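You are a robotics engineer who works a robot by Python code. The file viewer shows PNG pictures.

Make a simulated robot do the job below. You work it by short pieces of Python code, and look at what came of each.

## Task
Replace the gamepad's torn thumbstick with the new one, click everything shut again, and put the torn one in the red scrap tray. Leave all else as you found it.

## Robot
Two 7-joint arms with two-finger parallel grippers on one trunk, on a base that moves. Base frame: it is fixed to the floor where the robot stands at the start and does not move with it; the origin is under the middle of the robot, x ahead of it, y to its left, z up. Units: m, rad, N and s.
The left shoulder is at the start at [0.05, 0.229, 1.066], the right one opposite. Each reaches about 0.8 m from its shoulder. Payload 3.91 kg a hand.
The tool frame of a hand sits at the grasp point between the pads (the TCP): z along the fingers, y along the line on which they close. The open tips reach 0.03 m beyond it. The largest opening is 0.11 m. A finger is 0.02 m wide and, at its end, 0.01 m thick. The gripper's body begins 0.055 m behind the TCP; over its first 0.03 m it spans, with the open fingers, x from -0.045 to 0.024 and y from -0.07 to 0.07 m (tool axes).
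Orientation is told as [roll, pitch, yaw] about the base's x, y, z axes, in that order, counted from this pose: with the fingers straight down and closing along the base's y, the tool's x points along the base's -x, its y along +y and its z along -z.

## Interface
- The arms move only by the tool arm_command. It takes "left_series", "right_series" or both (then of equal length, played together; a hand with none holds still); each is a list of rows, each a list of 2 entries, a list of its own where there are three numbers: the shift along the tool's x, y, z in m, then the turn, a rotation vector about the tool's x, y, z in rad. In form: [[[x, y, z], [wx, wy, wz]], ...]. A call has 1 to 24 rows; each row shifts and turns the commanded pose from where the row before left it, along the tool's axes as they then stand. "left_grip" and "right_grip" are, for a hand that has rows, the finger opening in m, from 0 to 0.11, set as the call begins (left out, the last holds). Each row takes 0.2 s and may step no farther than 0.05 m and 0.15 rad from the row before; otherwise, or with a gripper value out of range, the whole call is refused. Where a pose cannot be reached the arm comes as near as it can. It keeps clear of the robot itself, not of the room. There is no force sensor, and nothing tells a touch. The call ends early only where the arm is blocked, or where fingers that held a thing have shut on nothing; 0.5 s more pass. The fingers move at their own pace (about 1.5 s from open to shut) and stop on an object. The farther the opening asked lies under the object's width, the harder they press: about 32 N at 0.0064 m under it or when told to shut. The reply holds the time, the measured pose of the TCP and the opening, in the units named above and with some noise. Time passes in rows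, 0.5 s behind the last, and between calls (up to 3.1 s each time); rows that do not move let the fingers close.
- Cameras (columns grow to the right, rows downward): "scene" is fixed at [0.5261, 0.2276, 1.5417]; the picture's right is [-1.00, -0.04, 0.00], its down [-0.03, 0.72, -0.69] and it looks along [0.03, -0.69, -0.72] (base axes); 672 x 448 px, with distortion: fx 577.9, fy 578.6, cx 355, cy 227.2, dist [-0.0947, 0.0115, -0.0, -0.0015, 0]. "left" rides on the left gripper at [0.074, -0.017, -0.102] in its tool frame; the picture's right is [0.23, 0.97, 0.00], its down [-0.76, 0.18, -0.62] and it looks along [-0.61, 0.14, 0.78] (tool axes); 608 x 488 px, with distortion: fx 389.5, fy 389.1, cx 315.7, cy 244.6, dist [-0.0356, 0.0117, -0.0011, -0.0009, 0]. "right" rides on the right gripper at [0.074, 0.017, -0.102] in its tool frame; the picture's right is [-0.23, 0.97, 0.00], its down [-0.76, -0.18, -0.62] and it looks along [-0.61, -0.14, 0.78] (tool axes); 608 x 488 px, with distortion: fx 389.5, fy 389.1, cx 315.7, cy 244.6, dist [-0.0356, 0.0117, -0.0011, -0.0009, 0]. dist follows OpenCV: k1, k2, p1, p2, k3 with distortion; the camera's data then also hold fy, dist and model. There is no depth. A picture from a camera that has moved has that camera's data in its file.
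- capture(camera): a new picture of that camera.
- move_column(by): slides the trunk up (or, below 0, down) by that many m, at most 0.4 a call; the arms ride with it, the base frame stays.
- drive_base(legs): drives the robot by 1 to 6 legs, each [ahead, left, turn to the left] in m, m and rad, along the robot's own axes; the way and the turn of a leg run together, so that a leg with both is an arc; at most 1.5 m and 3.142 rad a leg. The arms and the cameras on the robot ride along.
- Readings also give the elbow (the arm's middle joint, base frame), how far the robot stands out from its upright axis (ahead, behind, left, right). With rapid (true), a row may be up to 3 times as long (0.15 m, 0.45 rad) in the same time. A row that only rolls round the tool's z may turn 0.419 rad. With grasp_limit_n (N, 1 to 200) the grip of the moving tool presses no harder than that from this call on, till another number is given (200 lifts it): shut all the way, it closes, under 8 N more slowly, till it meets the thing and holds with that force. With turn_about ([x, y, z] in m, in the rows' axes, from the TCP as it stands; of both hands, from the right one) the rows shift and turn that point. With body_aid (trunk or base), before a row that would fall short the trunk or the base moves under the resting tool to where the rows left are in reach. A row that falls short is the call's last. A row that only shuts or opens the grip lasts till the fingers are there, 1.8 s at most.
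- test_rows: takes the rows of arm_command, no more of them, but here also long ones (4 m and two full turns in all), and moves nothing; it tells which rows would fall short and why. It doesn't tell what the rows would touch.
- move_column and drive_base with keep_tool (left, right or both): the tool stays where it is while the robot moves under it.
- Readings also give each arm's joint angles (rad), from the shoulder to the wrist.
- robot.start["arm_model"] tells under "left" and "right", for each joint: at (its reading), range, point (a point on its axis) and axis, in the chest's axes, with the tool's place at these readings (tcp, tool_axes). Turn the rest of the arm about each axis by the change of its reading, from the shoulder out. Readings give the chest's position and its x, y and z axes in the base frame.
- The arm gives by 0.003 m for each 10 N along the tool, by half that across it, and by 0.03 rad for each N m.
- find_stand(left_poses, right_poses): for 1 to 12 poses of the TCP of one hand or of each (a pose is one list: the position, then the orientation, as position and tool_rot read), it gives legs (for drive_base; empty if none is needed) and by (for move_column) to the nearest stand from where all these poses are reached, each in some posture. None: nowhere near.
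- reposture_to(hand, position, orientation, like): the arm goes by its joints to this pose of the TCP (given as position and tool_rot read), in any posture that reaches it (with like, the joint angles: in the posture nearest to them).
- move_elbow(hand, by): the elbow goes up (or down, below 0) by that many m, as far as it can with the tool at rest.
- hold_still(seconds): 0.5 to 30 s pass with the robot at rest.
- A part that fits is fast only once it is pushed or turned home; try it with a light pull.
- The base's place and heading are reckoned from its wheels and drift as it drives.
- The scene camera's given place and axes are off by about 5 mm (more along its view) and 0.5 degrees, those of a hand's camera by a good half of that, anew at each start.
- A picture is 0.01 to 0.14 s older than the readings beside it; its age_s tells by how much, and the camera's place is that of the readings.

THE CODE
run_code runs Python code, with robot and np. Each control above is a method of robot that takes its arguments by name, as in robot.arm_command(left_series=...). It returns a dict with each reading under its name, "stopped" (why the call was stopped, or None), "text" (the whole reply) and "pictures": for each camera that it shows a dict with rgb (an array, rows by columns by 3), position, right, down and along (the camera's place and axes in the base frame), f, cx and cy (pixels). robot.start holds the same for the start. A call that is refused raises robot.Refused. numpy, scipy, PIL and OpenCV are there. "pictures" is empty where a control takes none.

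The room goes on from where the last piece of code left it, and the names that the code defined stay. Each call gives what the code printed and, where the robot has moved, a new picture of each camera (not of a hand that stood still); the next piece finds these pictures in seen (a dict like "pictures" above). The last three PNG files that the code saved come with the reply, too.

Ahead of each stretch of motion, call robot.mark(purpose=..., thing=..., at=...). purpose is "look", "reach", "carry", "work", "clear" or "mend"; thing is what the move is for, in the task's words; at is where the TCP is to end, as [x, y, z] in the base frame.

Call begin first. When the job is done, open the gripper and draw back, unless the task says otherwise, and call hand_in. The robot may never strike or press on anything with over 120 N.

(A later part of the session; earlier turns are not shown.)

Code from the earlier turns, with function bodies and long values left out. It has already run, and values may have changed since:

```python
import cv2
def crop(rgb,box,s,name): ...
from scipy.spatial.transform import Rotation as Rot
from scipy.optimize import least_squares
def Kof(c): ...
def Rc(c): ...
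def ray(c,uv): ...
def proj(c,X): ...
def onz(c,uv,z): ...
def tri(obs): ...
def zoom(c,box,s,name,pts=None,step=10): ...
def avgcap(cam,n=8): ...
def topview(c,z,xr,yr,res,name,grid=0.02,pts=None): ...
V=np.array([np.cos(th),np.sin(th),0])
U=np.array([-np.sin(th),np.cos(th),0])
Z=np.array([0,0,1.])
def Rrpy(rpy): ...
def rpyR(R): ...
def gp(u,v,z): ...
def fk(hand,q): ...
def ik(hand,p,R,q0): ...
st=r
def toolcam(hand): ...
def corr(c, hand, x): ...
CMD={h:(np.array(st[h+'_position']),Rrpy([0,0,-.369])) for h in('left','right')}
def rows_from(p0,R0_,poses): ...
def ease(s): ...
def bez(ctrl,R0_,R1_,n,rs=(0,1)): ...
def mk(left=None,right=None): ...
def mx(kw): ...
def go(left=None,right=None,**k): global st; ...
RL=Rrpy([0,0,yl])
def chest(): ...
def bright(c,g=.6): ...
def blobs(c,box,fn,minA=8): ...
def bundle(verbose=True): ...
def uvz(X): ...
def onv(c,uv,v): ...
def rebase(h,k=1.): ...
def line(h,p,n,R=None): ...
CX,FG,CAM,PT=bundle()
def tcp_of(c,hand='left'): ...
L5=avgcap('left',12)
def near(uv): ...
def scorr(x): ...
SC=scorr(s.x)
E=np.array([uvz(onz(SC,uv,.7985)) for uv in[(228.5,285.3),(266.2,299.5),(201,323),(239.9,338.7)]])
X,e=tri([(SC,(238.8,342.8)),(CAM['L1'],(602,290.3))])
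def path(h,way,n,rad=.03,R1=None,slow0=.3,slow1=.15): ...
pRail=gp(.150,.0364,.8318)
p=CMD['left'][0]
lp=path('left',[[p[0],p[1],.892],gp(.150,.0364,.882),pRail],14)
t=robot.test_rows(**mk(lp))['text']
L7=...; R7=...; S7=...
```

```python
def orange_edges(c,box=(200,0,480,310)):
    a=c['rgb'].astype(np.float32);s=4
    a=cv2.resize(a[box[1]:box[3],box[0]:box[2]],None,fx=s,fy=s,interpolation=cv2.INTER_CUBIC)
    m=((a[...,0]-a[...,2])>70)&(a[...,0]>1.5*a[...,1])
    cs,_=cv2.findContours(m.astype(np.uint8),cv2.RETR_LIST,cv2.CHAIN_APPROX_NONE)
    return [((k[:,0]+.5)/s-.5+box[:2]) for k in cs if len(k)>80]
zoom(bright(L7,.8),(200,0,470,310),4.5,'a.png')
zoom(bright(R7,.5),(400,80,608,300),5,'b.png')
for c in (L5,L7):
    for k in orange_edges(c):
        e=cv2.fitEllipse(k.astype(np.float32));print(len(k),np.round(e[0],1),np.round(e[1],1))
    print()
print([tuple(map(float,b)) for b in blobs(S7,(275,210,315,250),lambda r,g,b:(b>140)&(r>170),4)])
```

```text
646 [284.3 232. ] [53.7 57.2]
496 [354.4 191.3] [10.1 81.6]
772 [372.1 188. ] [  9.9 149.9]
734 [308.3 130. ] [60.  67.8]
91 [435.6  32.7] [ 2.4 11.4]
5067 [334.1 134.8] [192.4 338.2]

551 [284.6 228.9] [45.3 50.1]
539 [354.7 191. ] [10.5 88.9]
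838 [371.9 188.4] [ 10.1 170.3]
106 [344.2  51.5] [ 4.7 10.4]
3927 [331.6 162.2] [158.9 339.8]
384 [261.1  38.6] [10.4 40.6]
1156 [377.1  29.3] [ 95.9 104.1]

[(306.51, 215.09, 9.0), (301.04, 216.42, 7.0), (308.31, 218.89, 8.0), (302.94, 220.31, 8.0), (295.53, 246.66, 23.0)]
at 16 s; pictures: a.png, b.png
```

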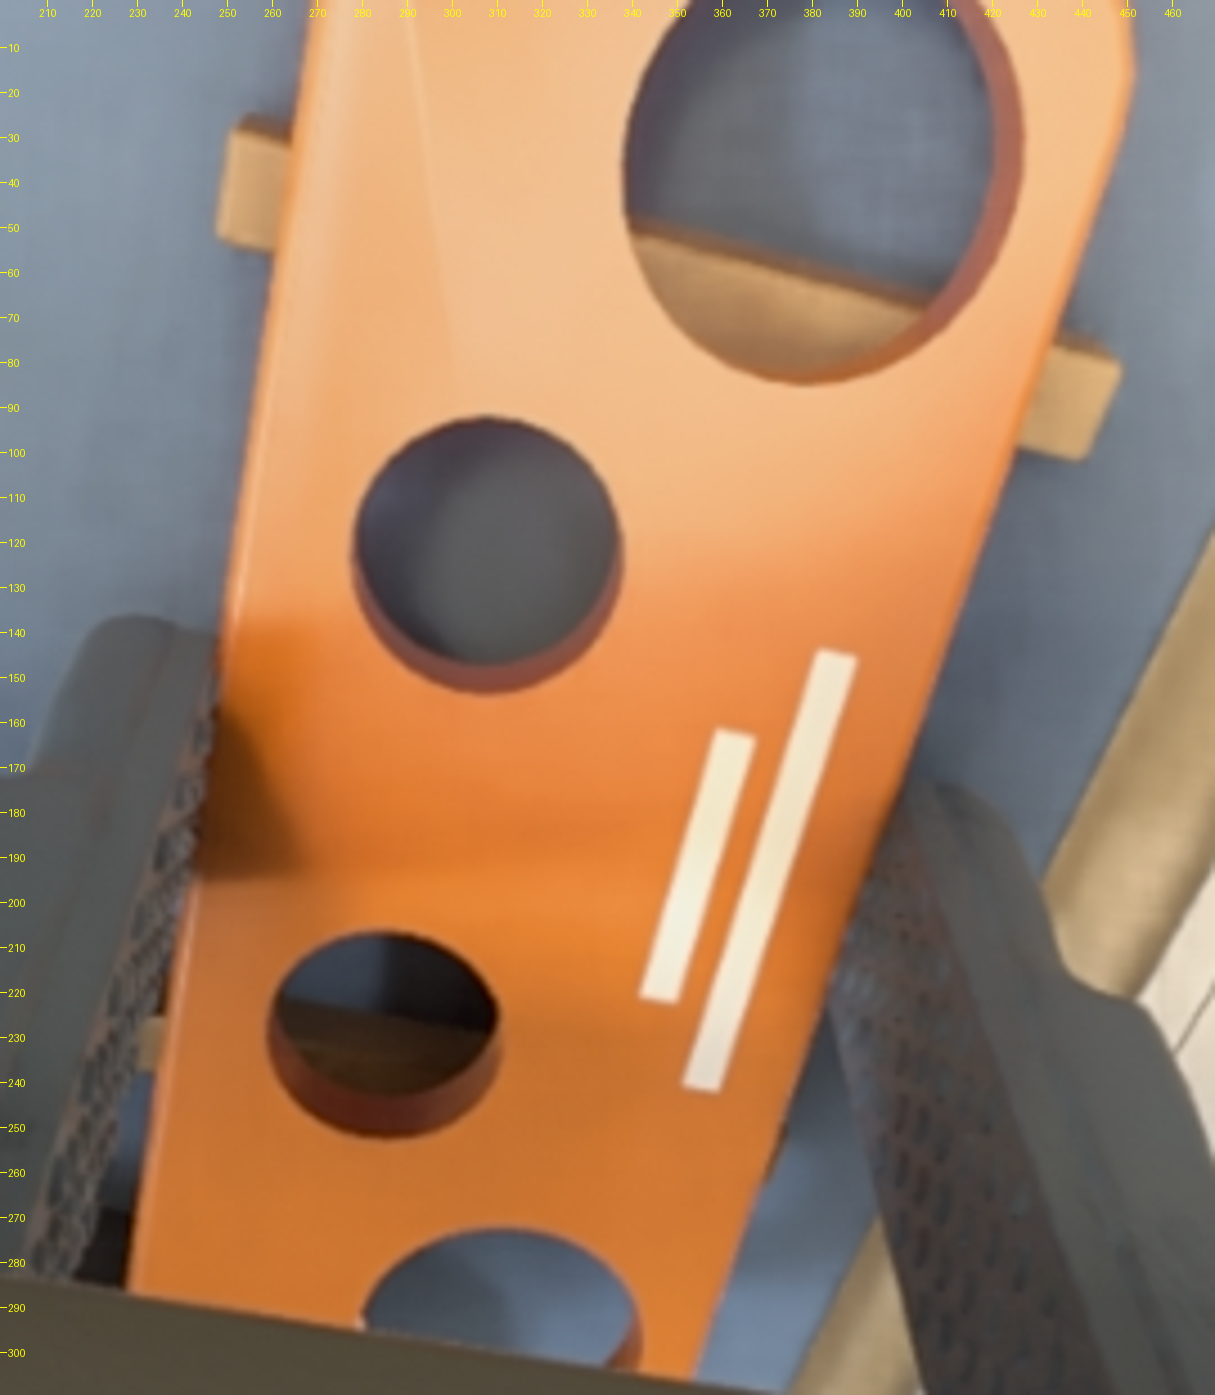

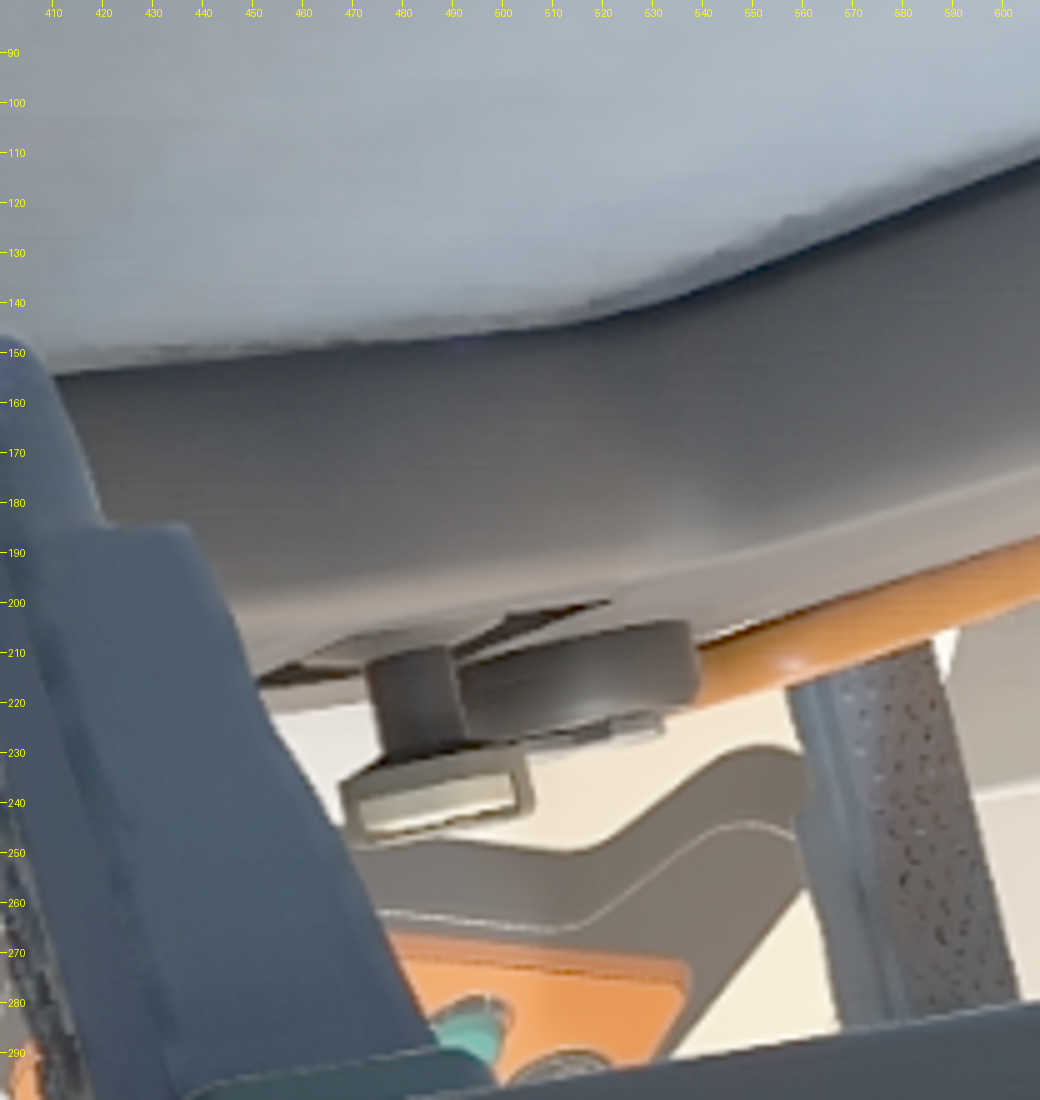

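```python
PM={'Lr':(-.0202,.0193,0),'Ll':(.0202,.0193,0),'Sr':(-.0124,.0133,0),'Sl':(.0124,.0133,0),'hl':(.021,-.009,0),'hr':(-.021,-.009,0),'Bl':(.052,.0077,0),'Br':(-.052,.0077,0)}
def platepose(c,obs,x0,flat=False):
    M=np.array([PM[k] for k in obs])@np.array([U,V,Z]);uv=np.array(list(obs.values()))
    def f(x): return np.r_[(proj(c,Rot.from_rotvec(x[3]*U+x[4]*V+x[5]*Z).apply(M)+gp(*x[:3]))-uv).ravel(),x[3]/.02,x[4]/(.005 if flat else 10)]
    s=least_squares(f,np.r_[x0,0,0,0],x_scale=.001);print('plate uvz',s.x[:3],'rot u,v,z',s.x[3:],s.fun.round(1));return s.x
c7=corr(L7,'left',CX['left'])
x=platepose(c7,{'Ll':(385.7,144.6),'Lr':(355.2,241.6),'Sl':(363.2,162.4),'Sr':(345.9,221.7),'hl':(307.8,123.2),'hr':(285.1,230)},[.15,.036,.815])
print([uvz(onz(c7,uv,.800)) for uv in [(251,28),(247.6,52),(448.7,81),(440.5,102)]])
print([uvz(onz(CAM['L1'],uv,.815)) for uv in [(338,262),(339.5,280),(341,235)]])
```

```text
plate uvz [0.1525 0.0353 0.8161] rot u,v,z [-0.0074 -0.1564 -0.0036] [ 0.3 -0.3 -0.4 -0.   0.3 -0.8 -0.4  0.1  0.1  0.8 -0.   0.2 -0.4 -0. ]
[array([0.1957, 0.0025, 0.8   ]), array([0.1882, 0.0022, 0.8   ]), array([0.1947, 0.0721, 0.8   ]), array([0.1872, 0.0723, 0.8   ])]
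[array([-0.0795,  0.002 ,  0.815 ]), array([-0.073 ,  0.0222,  0.815 ]), array([-0.0843, -0.0263,  0.815 ])]
at 16 s; pictures: none, as the robot has not moved
```

```python
Rd=Rot.from_rotvec(-x[4]*V).as_matrix();pn=np.array(st['left_position'])
pT=gp(.162,.0365,.8068)+Rd@(pn-gp(*x[:3]));print(uvz(pT))
a=pn+.003*Z;b=a+.009*U+.001*Z
lp=[(CMD['left'][0]+.006*Z,RL),(a,RL),(a+.005*U+.001*Z,RL),(b,RL)]+bez([b,pT],RL,Rd@RL,4)
robot.mark(purpose='mend',thing='gamepad faceplate',at=pT.tolist())
go(lp)
L8=avgcap('left',8);S8=avgcap('scene');st8=st
zoom(bright(L8,.8),(200,0,470,310),4.5,'a.png')
```

```text
[0.1573 0.0368 0.8302]
stopped None t 17.8 chest [0.1, -0.3241, 1.0661]
left [0.7417, -0.2801, 0.8317] [-0.001, 0.151, -1.931] w 0.0548 err mm [0.2 1.4 1.5] rot [-0.005  0.003 -0.002] [1.471, 0.581, -1.546, 1.136, 1.381, -1.59, -1.004]
right [0.5681, -0.46, 0.8273] [0.001, -0.786, -0.033] w 0.0421 err mm [-0.7 -0.2  0.1] rot [ 0.001 -0.001  0.003] [0.895, 0.243, -1.208, 1.862, 0.293, -1.457, 0.993]
at 18 s; pictures: scene, left, a.png
```

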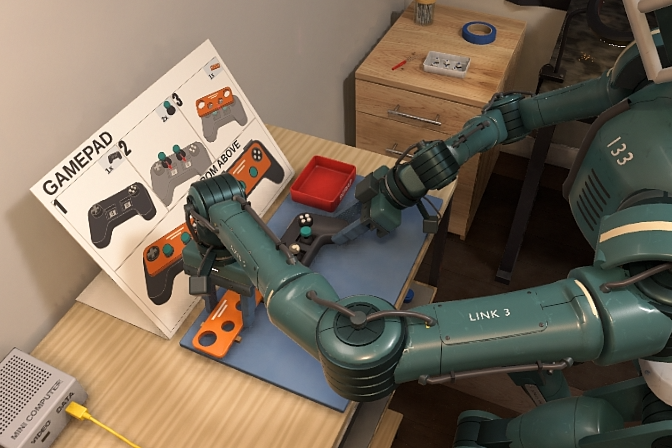

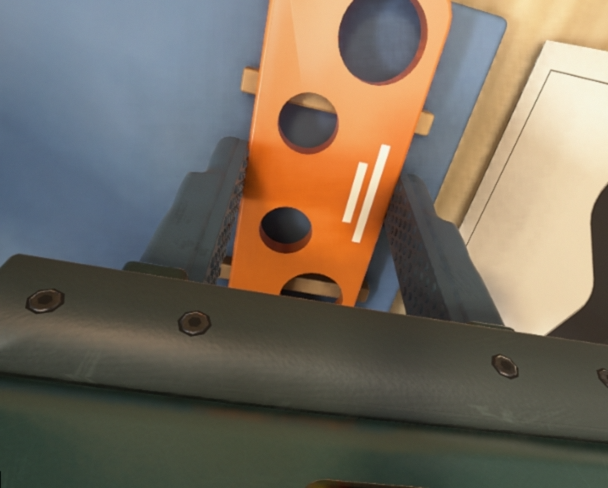

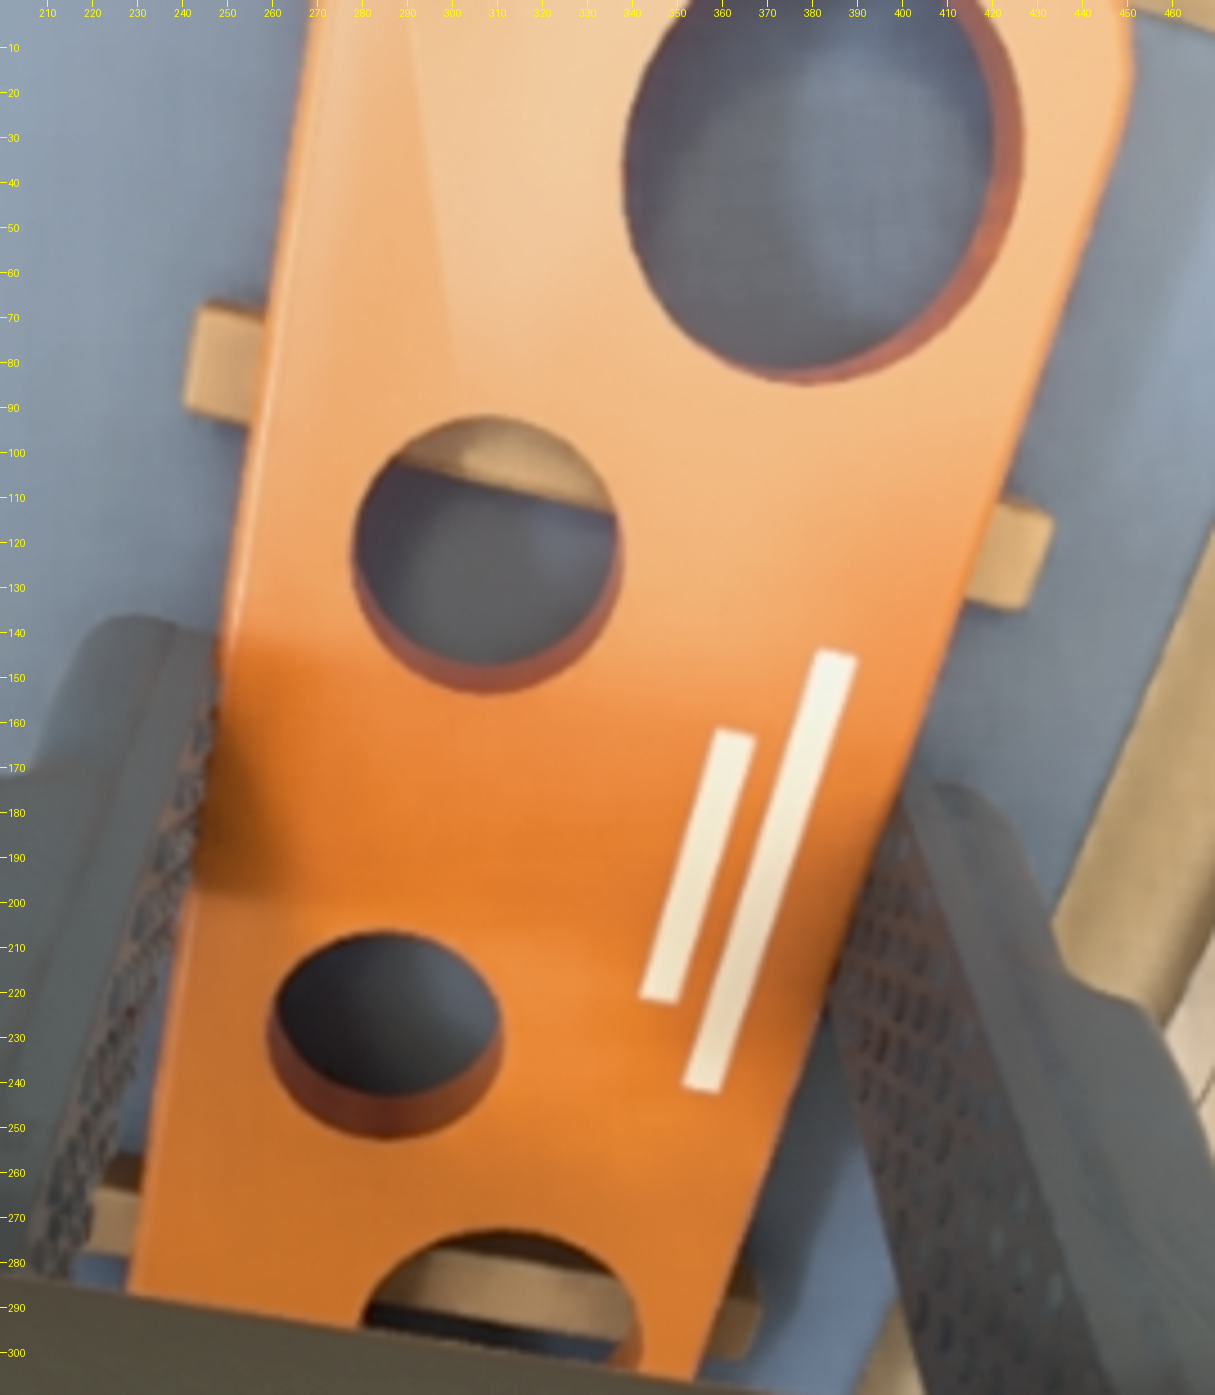

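```python
gS=gp(.0230,-.0072,.856);p=CMD['left'][0]
robot.mark(purpose='clear',thing='gamepad faceplate',at=(p+.05*Z).tolist())
go([CMD['left']],left_grip=.068)
L9=avgcap('left',8)
robot.mark(purpose='reach',thing='torn thumbstick',at=gS.tolist())
lp=path('left',[[p[0],p[1],.885],gS+.032*Z,gS],12,R1=RL)
go(lp)
L10=avgcap('left',8);R10=avgcap('right',8);S10=avgcap('scene');st10=st
c10=corr(L10,'left',CX['left'])
zoom(bright(L10,.6),(200,0,470,310),4.5,'a.png',pts=proj(c10,[PT[k] for k in('bn','bl','bf','good')]+[gp(.0236,-.0077,.8364)]))
print(uvz(np.array(st['left_position'])))
```

```text
stopped None t 18.4 chest [0.1003, -0.3242, 1.0659]
left [0.7402, -0.2792, 0.8302] [-0.003, 0.15, -1.931] w 0.0681 err mm [-1.3  2.3  0. ] rot [-0.005  0.005 -0.002] [1.468, 0.581, -1.546, 1.134, 1.381, -1.587, -1.004]
right [0.5681, -0.4601, 0.8273] [0.001, -0.786, -0.035] w 0.0421 err mm [-0.7 -0.3  0.1] rot [ 0.001 -0.001  0.001] [0.895, 0.243, -1.208, 1.862, 0.293, -1.459, 0.993]
stopped None t 21.3 chest [0.1001, -0.3241, 1.0652]
left [0.6523, -0.3907, 0.8547] [-0.007, 0.0, -1.927] w 0.0681 err mm [-1.   1.2 -1.3] rot [0.002 0.007 0.002] [1.468, 0.475, -1.47, 1.358, 1.475, -1.609, -0.684]
right [0.5682, -0.4601, 0.8272] [0.001, -0.786, -0.035] w 0.0418 err mm [-0.6 -0.3 -0. ] rot [ 0.001 -0.001  0.001] [0.897, 0.241, -1.206, 1.864, 0.297, -1.463, 0.991]
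[ 0.0238 -0.0086  0.8547]
at 21 s; pictures: scene, left, a.png
```

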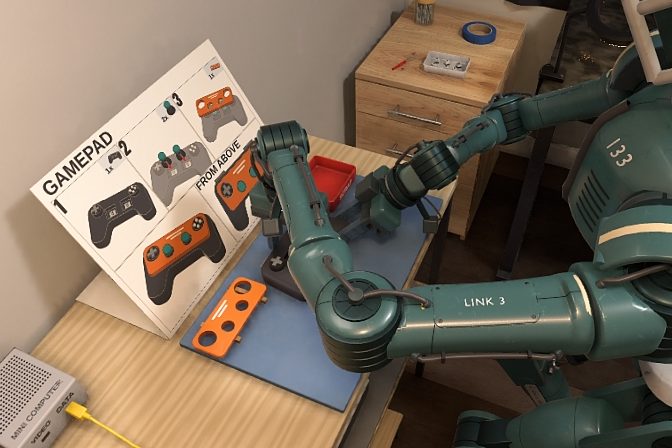

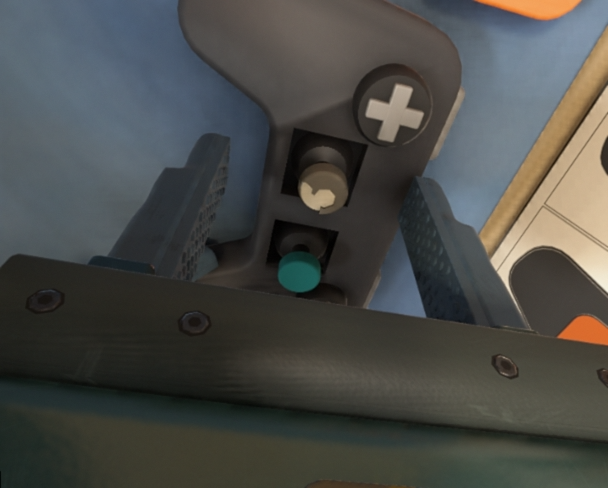

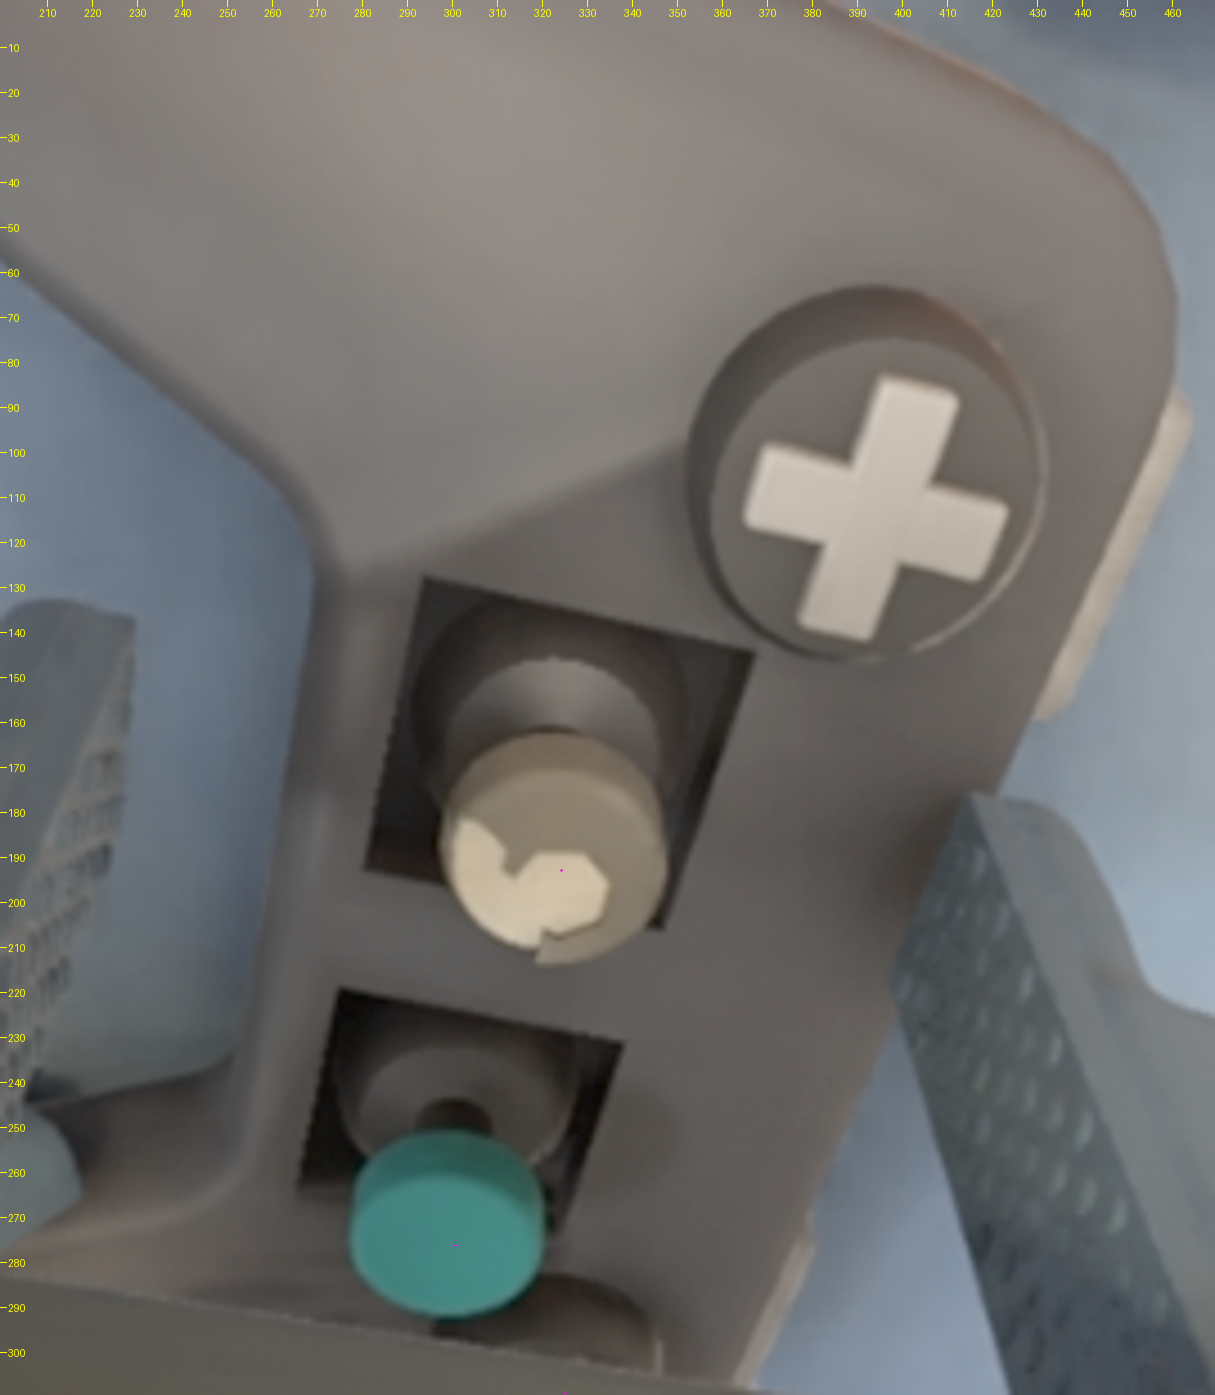

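```python
p,R=tcp_of(c10);X=onz(c10,(322.6,192.2),.8364);d=R.T@(X-p);print(d,uvz(X))
print([uvz(onz(c10,uv,.819)) for uv in[(293.5,127.3),(367.3,144.4),(346.9,206.4),(280.4,192.7)]])
if abs(d[1])<.002:
    go([(CMD['left'][0]+R[:,1]*d[1],RL)],left_grip=.010)
    L11=avgcap('left',8);R11=avgcap('right',8);st11=st;cmd11=CMD['left']
    zoom(bright(L11,.6),(240,50,440,300),5,'a.png')
    zoom(bright(R11,.5),(420,170,570,290),8,'b.png')
```

```text
[0.0013 0.0007 0.0188] [ 0.0238 -0.0084  0.8364]
[array([ 0.0381, -0.0226,  0.819 ]), array([0.0378, 0.0058, 0.819 ]), array([0.0093, 0.0059, 0.819 ]), array([ 0.0096, -0.0226,  0.819 ])]
stopped None t 22.7 chest [0.1001, -0.3242, 1.0652]
left [0.6532, -0.3919, 0.8559] [-0.005, -0.002, -1.928] w 0.017 err mm [-0.8  0.3 -0.1] rot [-0.     0.005  0.001] [1.468, 0.473, -1.468, 1.354, 1.473, -1.607, -0.686]
right [0.5683, -0.46, 0.8272] [0.001, -0.786, -0.035] w 0.0418 err mm [-0.5 -0.2 -0. ] rot [ 0.001 -0.001  0.001] [0.897, 0.241, -1.206, 1.864, 0.297, -1.463, 0.991]
at 23 s; pictures: scene, left, a.png, b.png
```

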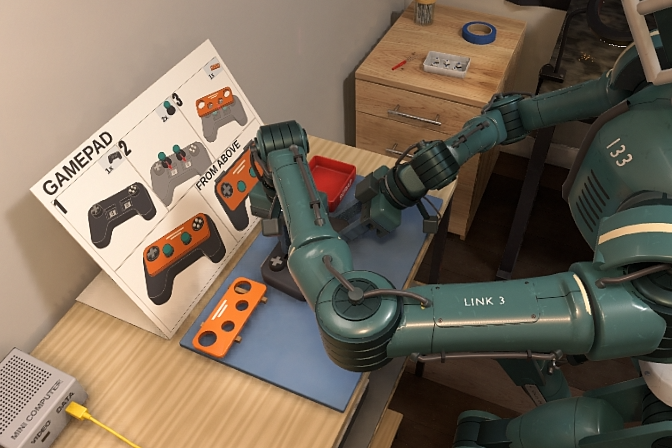

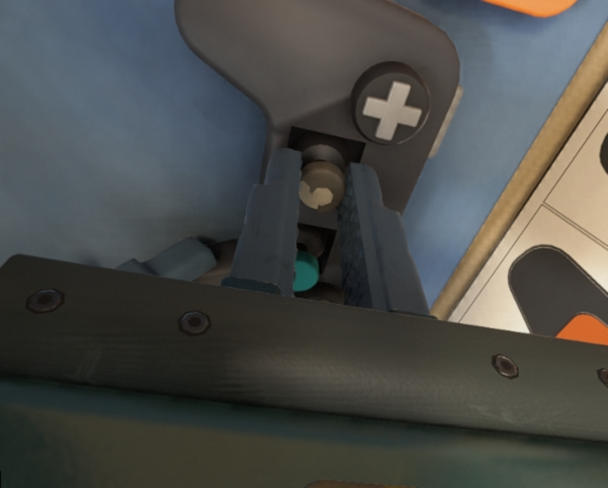

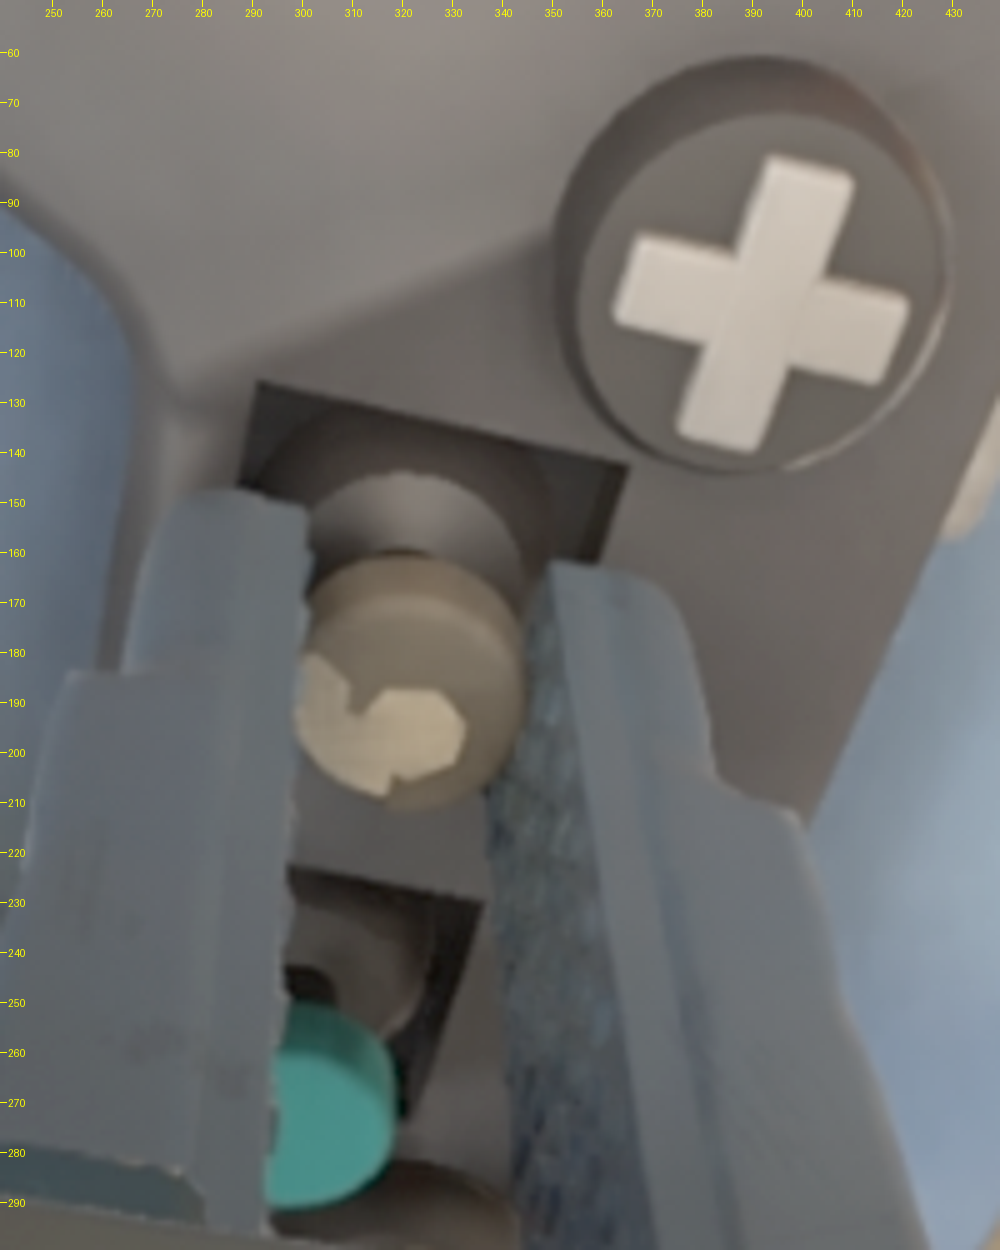

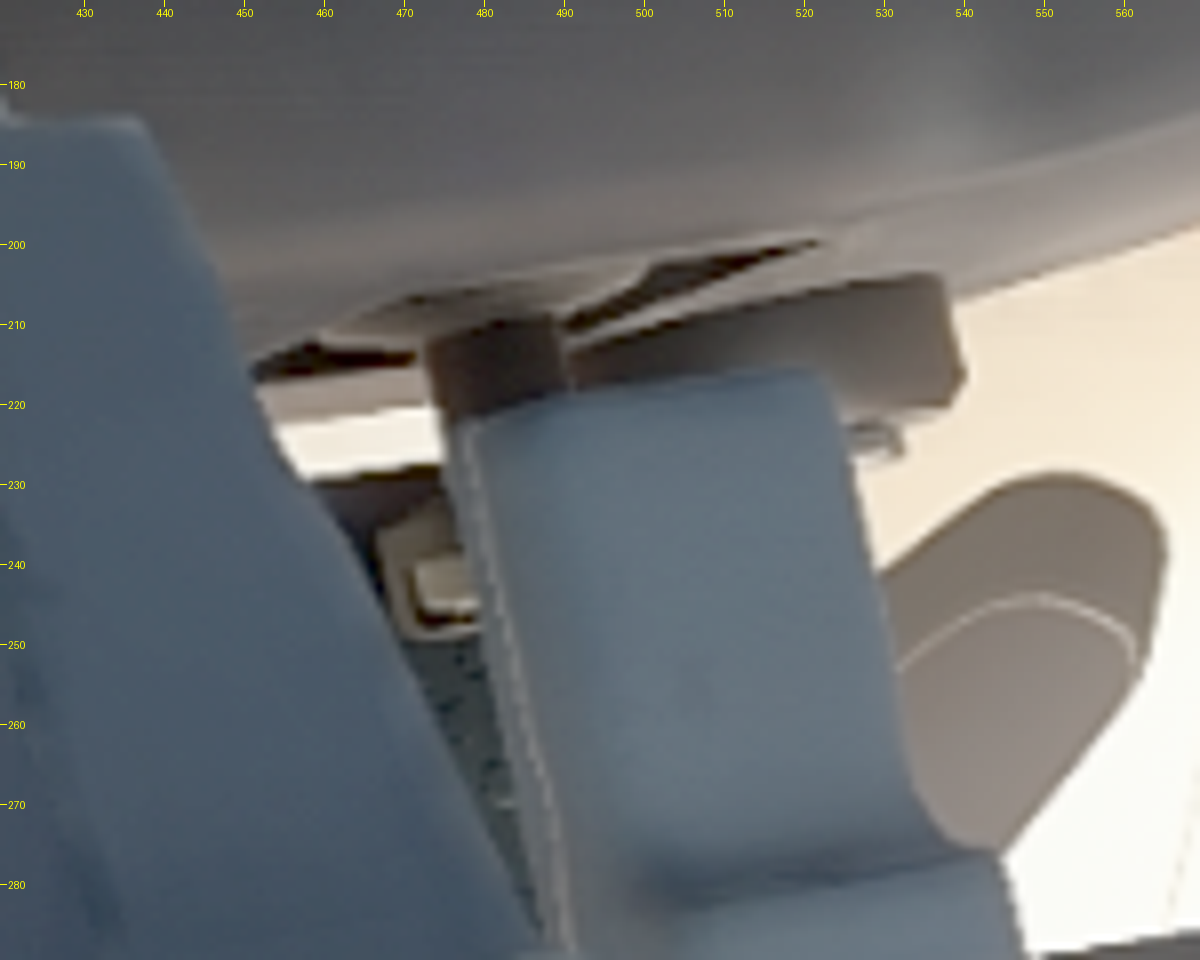

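```python
p=CMD['left'][0]
robot.mark(purpose='work',thing='torn thumbstick',at=(p+.04*Z).tolist())
go([(p+dz*Z-.001*V,RL) for dz in(.002,.004,.0065,.009,.012,.017,.025,.034,.04)])
L12=avgcap('left',8);R12=avgcap('right',8);st12=st
zoom(bright(L12,.6),(240,0,440,250),5,'a.png')
zoom(bright(R12,.5),(400,100,608,300),5,'b.png')
```

```text
stopped None t 25.1 chest [0.0996, -0.3241, 1.0648]
left [0.6505, -0.3898, 0.8959] [-0.004, 0.001, -1.928] w 0.017 err mm [-2.5  2.  -0.1] rot [0.002 0.003 0.001] [1.545, 0.48, -1.463, 1.37, 1.531, -1.662, -0.674]
right [0.5681, -0.4602, 0.8272] [0.005, -0.786, -0.035] w 0.0418 err mm [-0.7 -0.4 -0. ] rot [ 0.004 -0.001  0.003] [0.895, 0.243, -1.206, 1.864, 0.297, -1.459, 0.993]
at 25 s; pictures: scene, left, a.png, b.png
```

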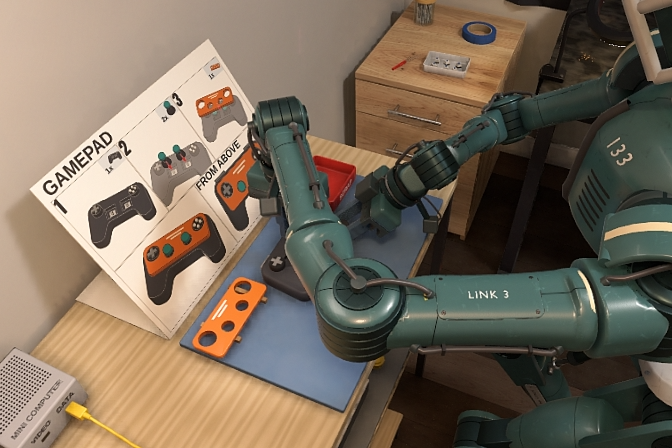

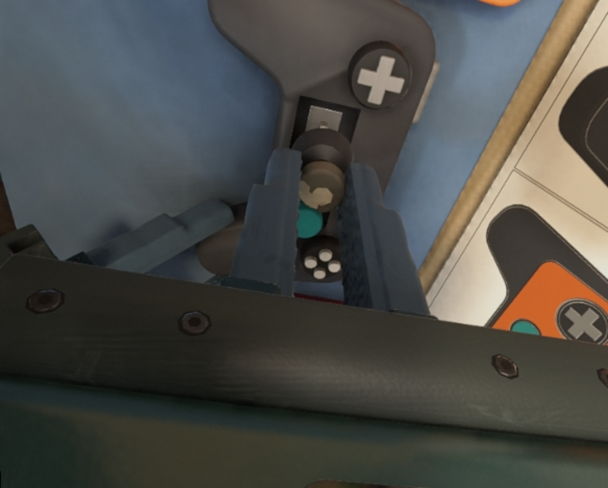

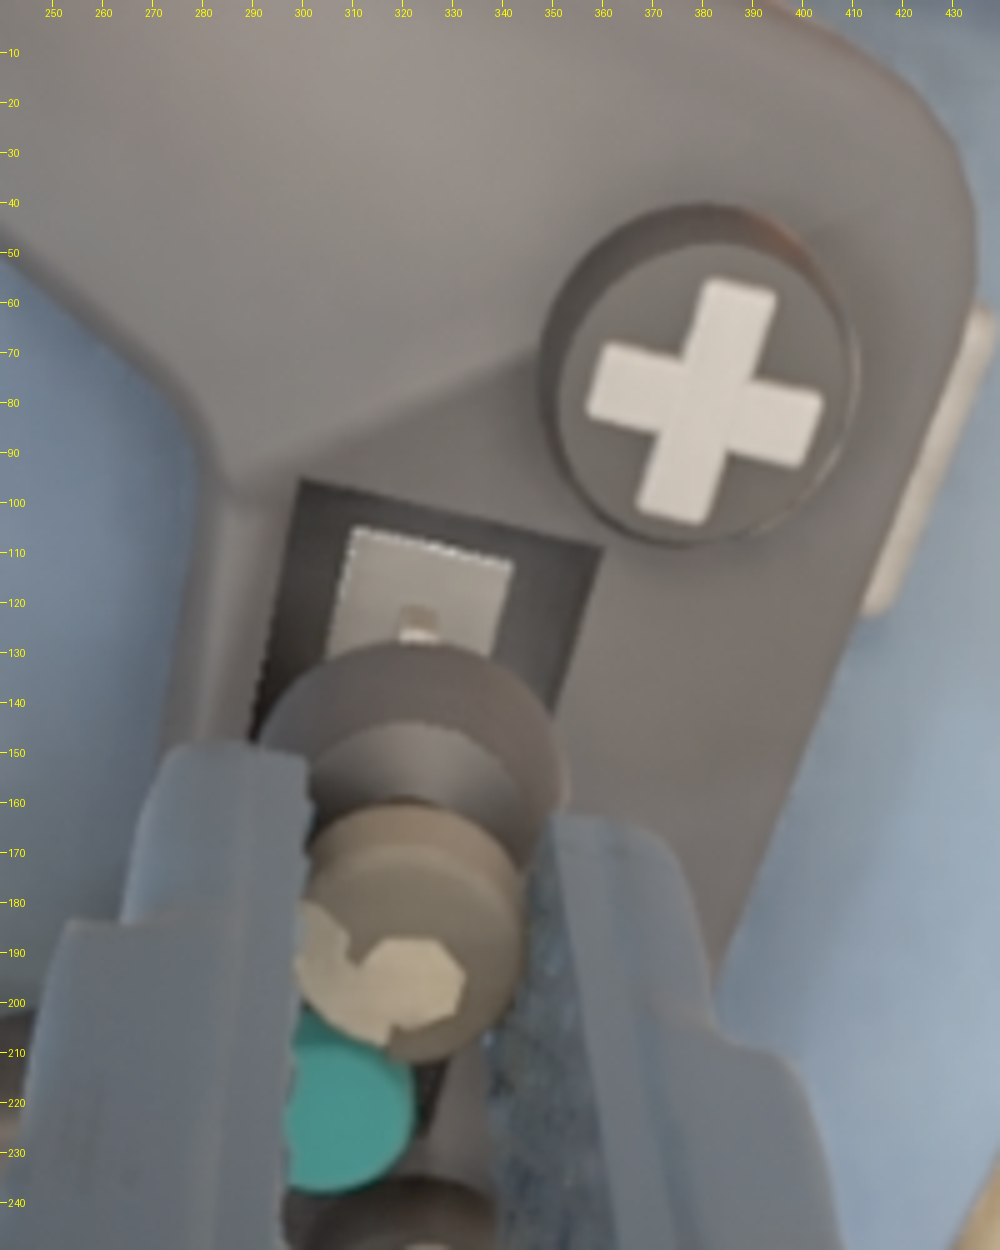

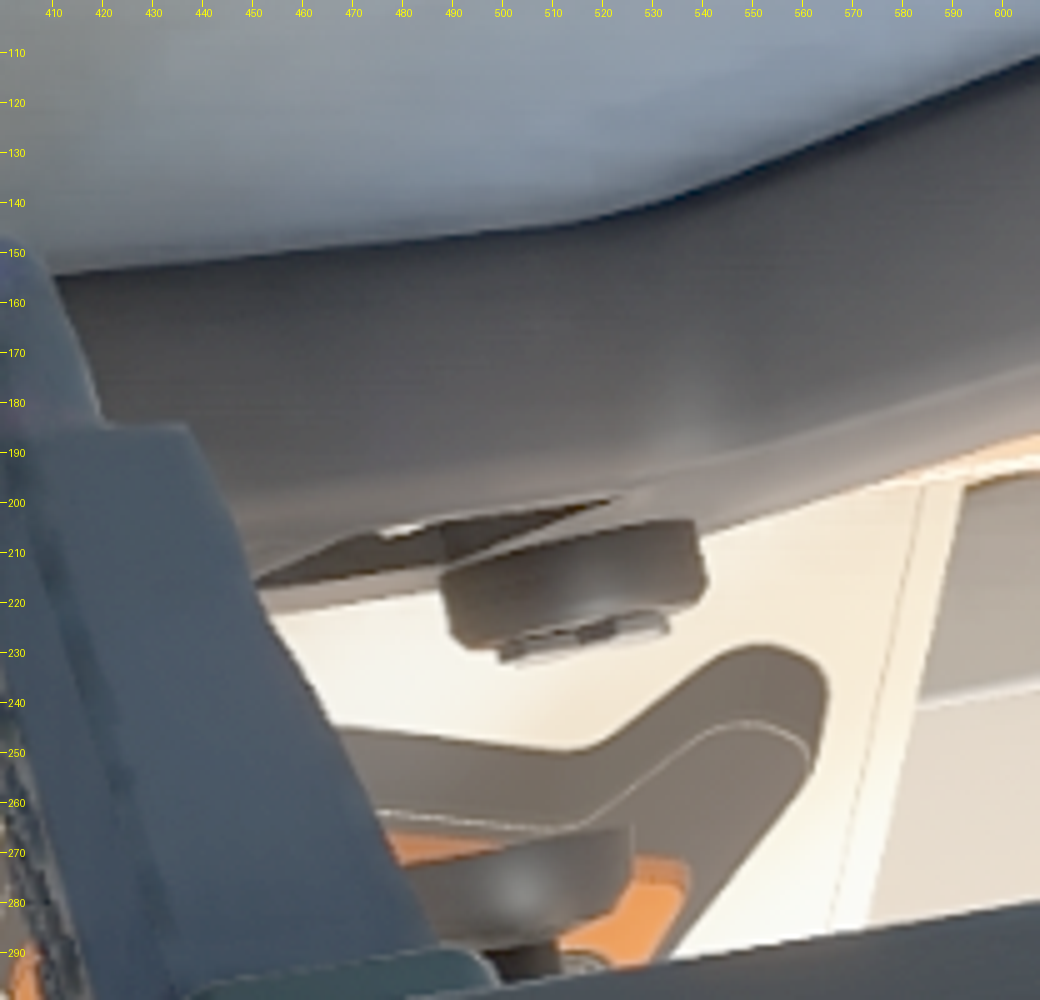

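```python
r12=corr(R12,'right',CX['right']);print('stick bottom',uvz(onv(r12,(490,270.3),-.0084)),'post top',uvz(onv(r12,(480,205.7),-.0084)))
pTr=np.array([.620,-.573,.8425]);p=CMD['left'][0]
lp=path('left',[[pTr[0],pTr[1],.896],pTr],11,rad=.04,slow0=.4)
t=robot.test_rows(**mk(lp))['text'];print(t,mx(mk(lp)))
if 'every row' in t:
    robot.mark(purpose='carry',thing='torn thumbstick',at=pTr.tolist())
    go(lp)
    L13=avgcap('left',8);S13=avgcap('scene')
```

```text
stick bottom [ 0.0217 -0.0084  0.8501] post top [ 0.0241 -0.0084  0.8168]
every row is in reach {'left_series': array([0.0337, 0.    ])}
stopped None t 27.7 chest [0.0995, -0.324, 1.0649]
left [0.6183, -0.5712, 0.8424] [-0.002, 0.001, -1.929] w 0.017 err mm [-1.7  1.8 -0.1] rot [ 0.002  0.002 -0.   ] [1.471, -0.171, -1.468, 0.634, 1.417, -1.566, -0.761]
right [0.5682, -0.46, 0.8272] [0.003, -0.786, -0.034] w 0.0418 err mm [-0.6 -0.2 -0. ] rot [ 0.002 -0.001  0.003] [0.895, 0.243, -1.206, 1.862, 0.295, -1.459, 0.993]
at 28 s; pictures: scene, left
```

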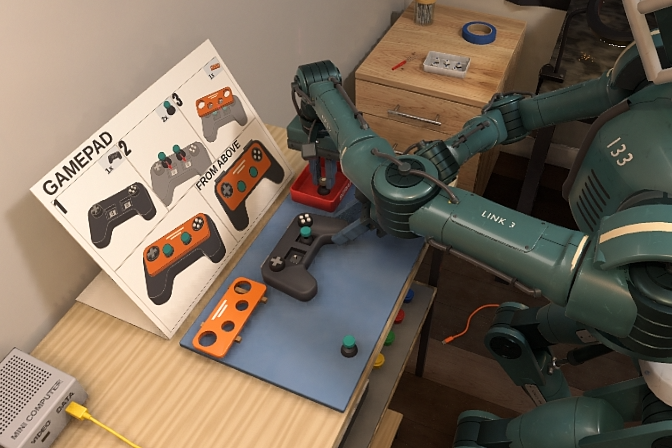

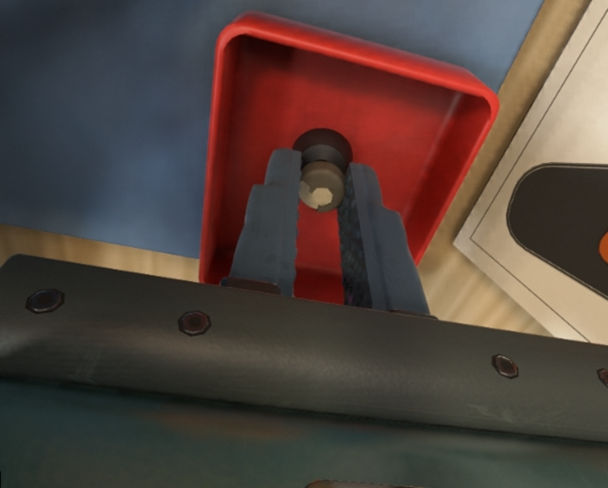

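```python
N=onz(SC,(348.4,339.9),.819);print(uvz(N));gN=N+.0195*Z+.001*V;p=CMD['left'][0]
lp=path('left',[[p[0],p[1],.895],gp(.09,.01,.895),gN+.045*Z,gN],18,rad=.06)
t=robot.test_rows(**mk(lp))['text'];print(t,mx(mk(lp)),[uvz(a).round(3).tolist() for a,_ in lp])
if 'every row' in t and mx(mk(lp))['left_series'][0]<.05:
    robot.mark(purpose='clear',thing='torn thumbstick',at=[p[0],p[1],.895])
    go([CMD['left']],left_grip=.042)
    L14=avgcap('left',4)
    robot.mark(purpose='reach',thing='new thumbstick',at=gN.tolist())
    go(lp)
    L15=avgcap('left',8);st15=st
    zoom(bright(L15,.7),(240,90,420,260),6,'a.png')
```

```text
[ 0.1404 -0.1547  0.819 ]
every row is in reach {'left_series': array([0.0446, 0.    ])} [[-0.158, 0.025, 0.854], [-0.158, 0.025, 0.867], [-0.153, 0.025, 0.882], [-0.134, 0.024, 0.892], [-0.106, 0.022, 0.895], [-0.072, 0.02, 0.895], [-0.033, 0.017, 0.895], [0.01, 0.015, 0.895], [0.054, 0.009, 0.895], [0.091, -0.014, 0.893], [0.109, -0.052, 0.891], [0.12, -0.087, 0.888], [0.129, -0.118, 0.885], [0.136, -0.141, 0.878], [0.14, -0.153, 0.866], [0.14, -0.154, 0.853], [0.14, -0.154, 0.844], [0.14, -0.154, 0.838]]
stopped None t 28.5 chest [0.0996, -0.3241, 1.0648]
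left [0.6198, -0.5727, 0.8412] [-0.002, 0.001, -1.929] w 0.0416 err mm [-0.2  0.3 -1.3] rot [ 0.002  0.002 -0.   ] [1.47, -0.171, -1.47, 0.635, 1.417, -1.564, -0.759]
right [0.5683, -0.46, 0.8272] [0.004, -0.786, -0.034] w 0.0418 err mm [-0.5 -0.2 -0. ] rot [ 0.003 -0.001  0.004] [0.895, 0.243, -1.206, 1.864, 0.295, -1.459, 0.993]
stopped None t 32.6 chest [0.0997, -0.3238, 1.0662]
left [0.5559, -0.2294, 0.8388] [-0.002, 0.001, -1.929] w 0.0416 err mm [-1.3  1.3  0.3] rot [ 0.002  0.002 -0.   ] [1.365, 1.075, -1.459, 2.072, 1.454, -1.56, -0.567]
right [0.5682, -0.4601, 0.8272] [0.003, -0.786, -0.034] w 0.0418 err mm [-0.6 -0.3 -0. ] rot [ 0.002 -0.001  0.003] [0.894, 0.243, -1.208, 1.862, 0.293, -1.457, 0.993]
at 33 s; pictures: scene, left, a.png
```

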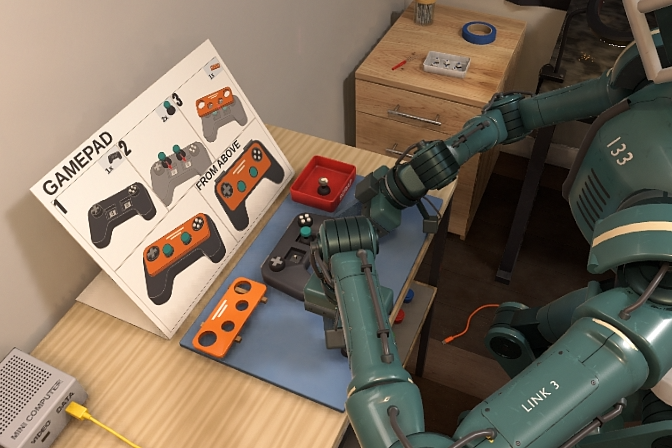

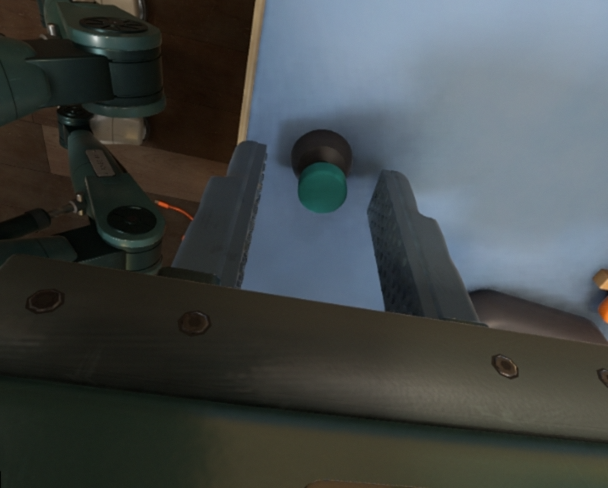

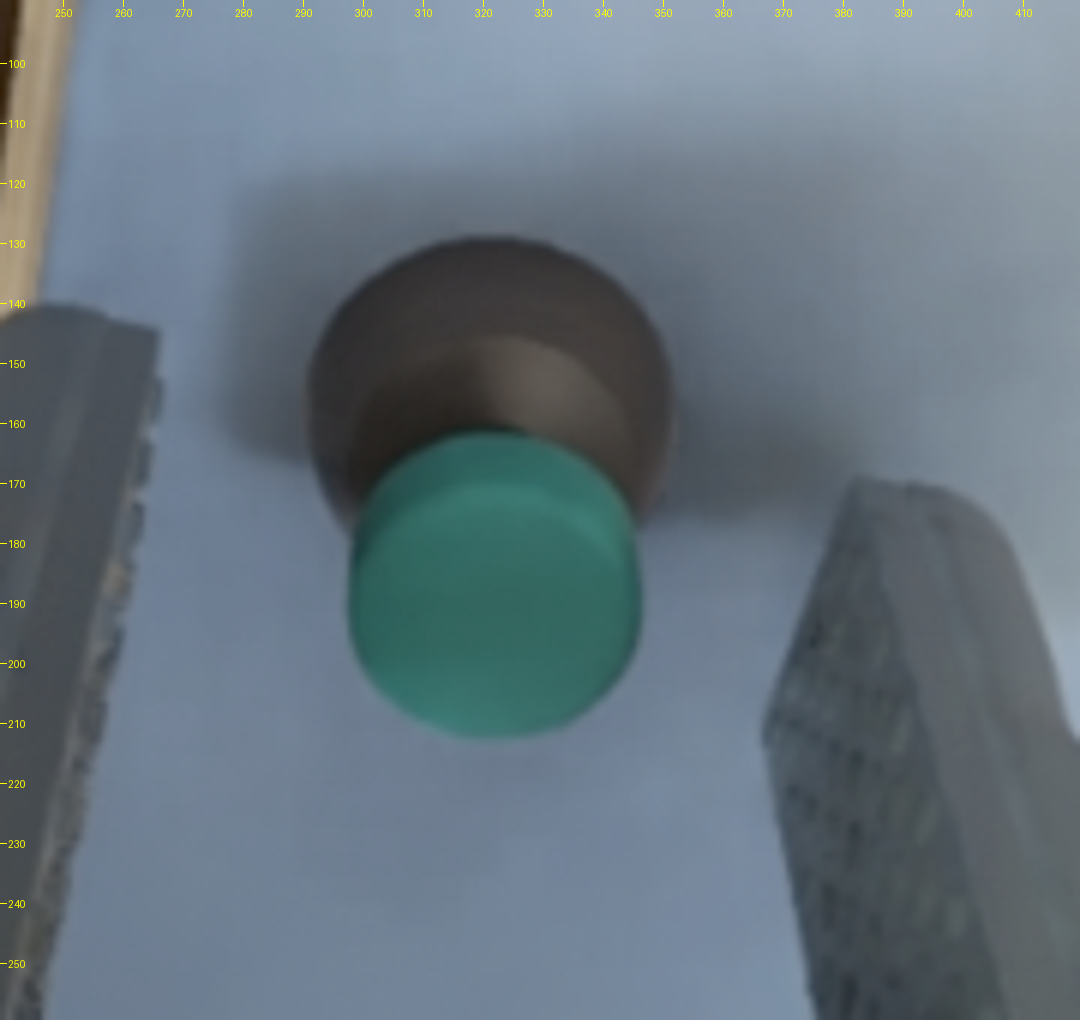

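```python
go([CMD['left']],left_grip=.010)
L16=avgcap('left',8)
if .015<st['left_gripper_width']<.02:
    p=CMD['left'][0];hv=cmd11[0]+.013*Z
    lp=path('left',[[p[0],p[1],.893],[hv[0],hv[1],.897],hv],13,rad=.035,slow1=.1)
    robot.mark(purpose='carry',thing='new thumbstick',at=cmd11[0].tolist())
    go(lp)
    L17=avgcap('left',8);R17=avgcap('right',8);st17=st
    zoom(bright(L17,.6),(240,50,440,300),5,'a.png')
    zoom(bright(R17,.5),(420,170,570,290),8,'b.png')
    print(uvz(np.array(st['left_position'])),uvz(np.array(st11['left_position'])))
```

```text
stopped None t 33.3 chest [0.0997, -0.3238, 1.0662]
left [0.556, -0.2294, 0.839] [-0.002, 0.001, -1.929] w 0.0167 err mm [-1.2  1.3  0.5] rot [ 0.002  0.002 -0.   ] [1.365, 1.075, -1.457, 2.072, 1.454, -1.56, -0.567]
right [0.5682, -0.4601, 0.8272] [0.004, -0.786, -0.034] w 0.0418 err mm [-0.6 -0.3 -0. ] rot [ 0.003 -0.001  0.004] [0.894, 0.243, -1.208, 1.862, 0.293, -1.457, 0.993]
stopped None t 36.2 chest [0.0998, -0.3238, 1.0658]
left [0.6532, -0.3891, 0.8689] [-0.002, 0.001, -1.929] w 0.0167 err mm [-0.8  3.1 -0.1] rot [ 0.002  0.002 -0.   ] [1.489, 0.482, -1.468, 1.363, 1.487, -1.621, -0.684]
right [0.5683, -0.4601, 0.8272] [0.004, -0.786, -0.034] w 0.0418 err mm [-0.5 -0.3 -0. ] rot [ 0.003 -0.001  0.004] [0.894, 0.243, -1.206, 1.862, 0.295, -1.457, 0.993]
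[ 0.0256 -0.0083  0.8689] [ 0.023  -0.0073  0.8559]
at 36 s; pictures: scene, left, a.png, b.png
```

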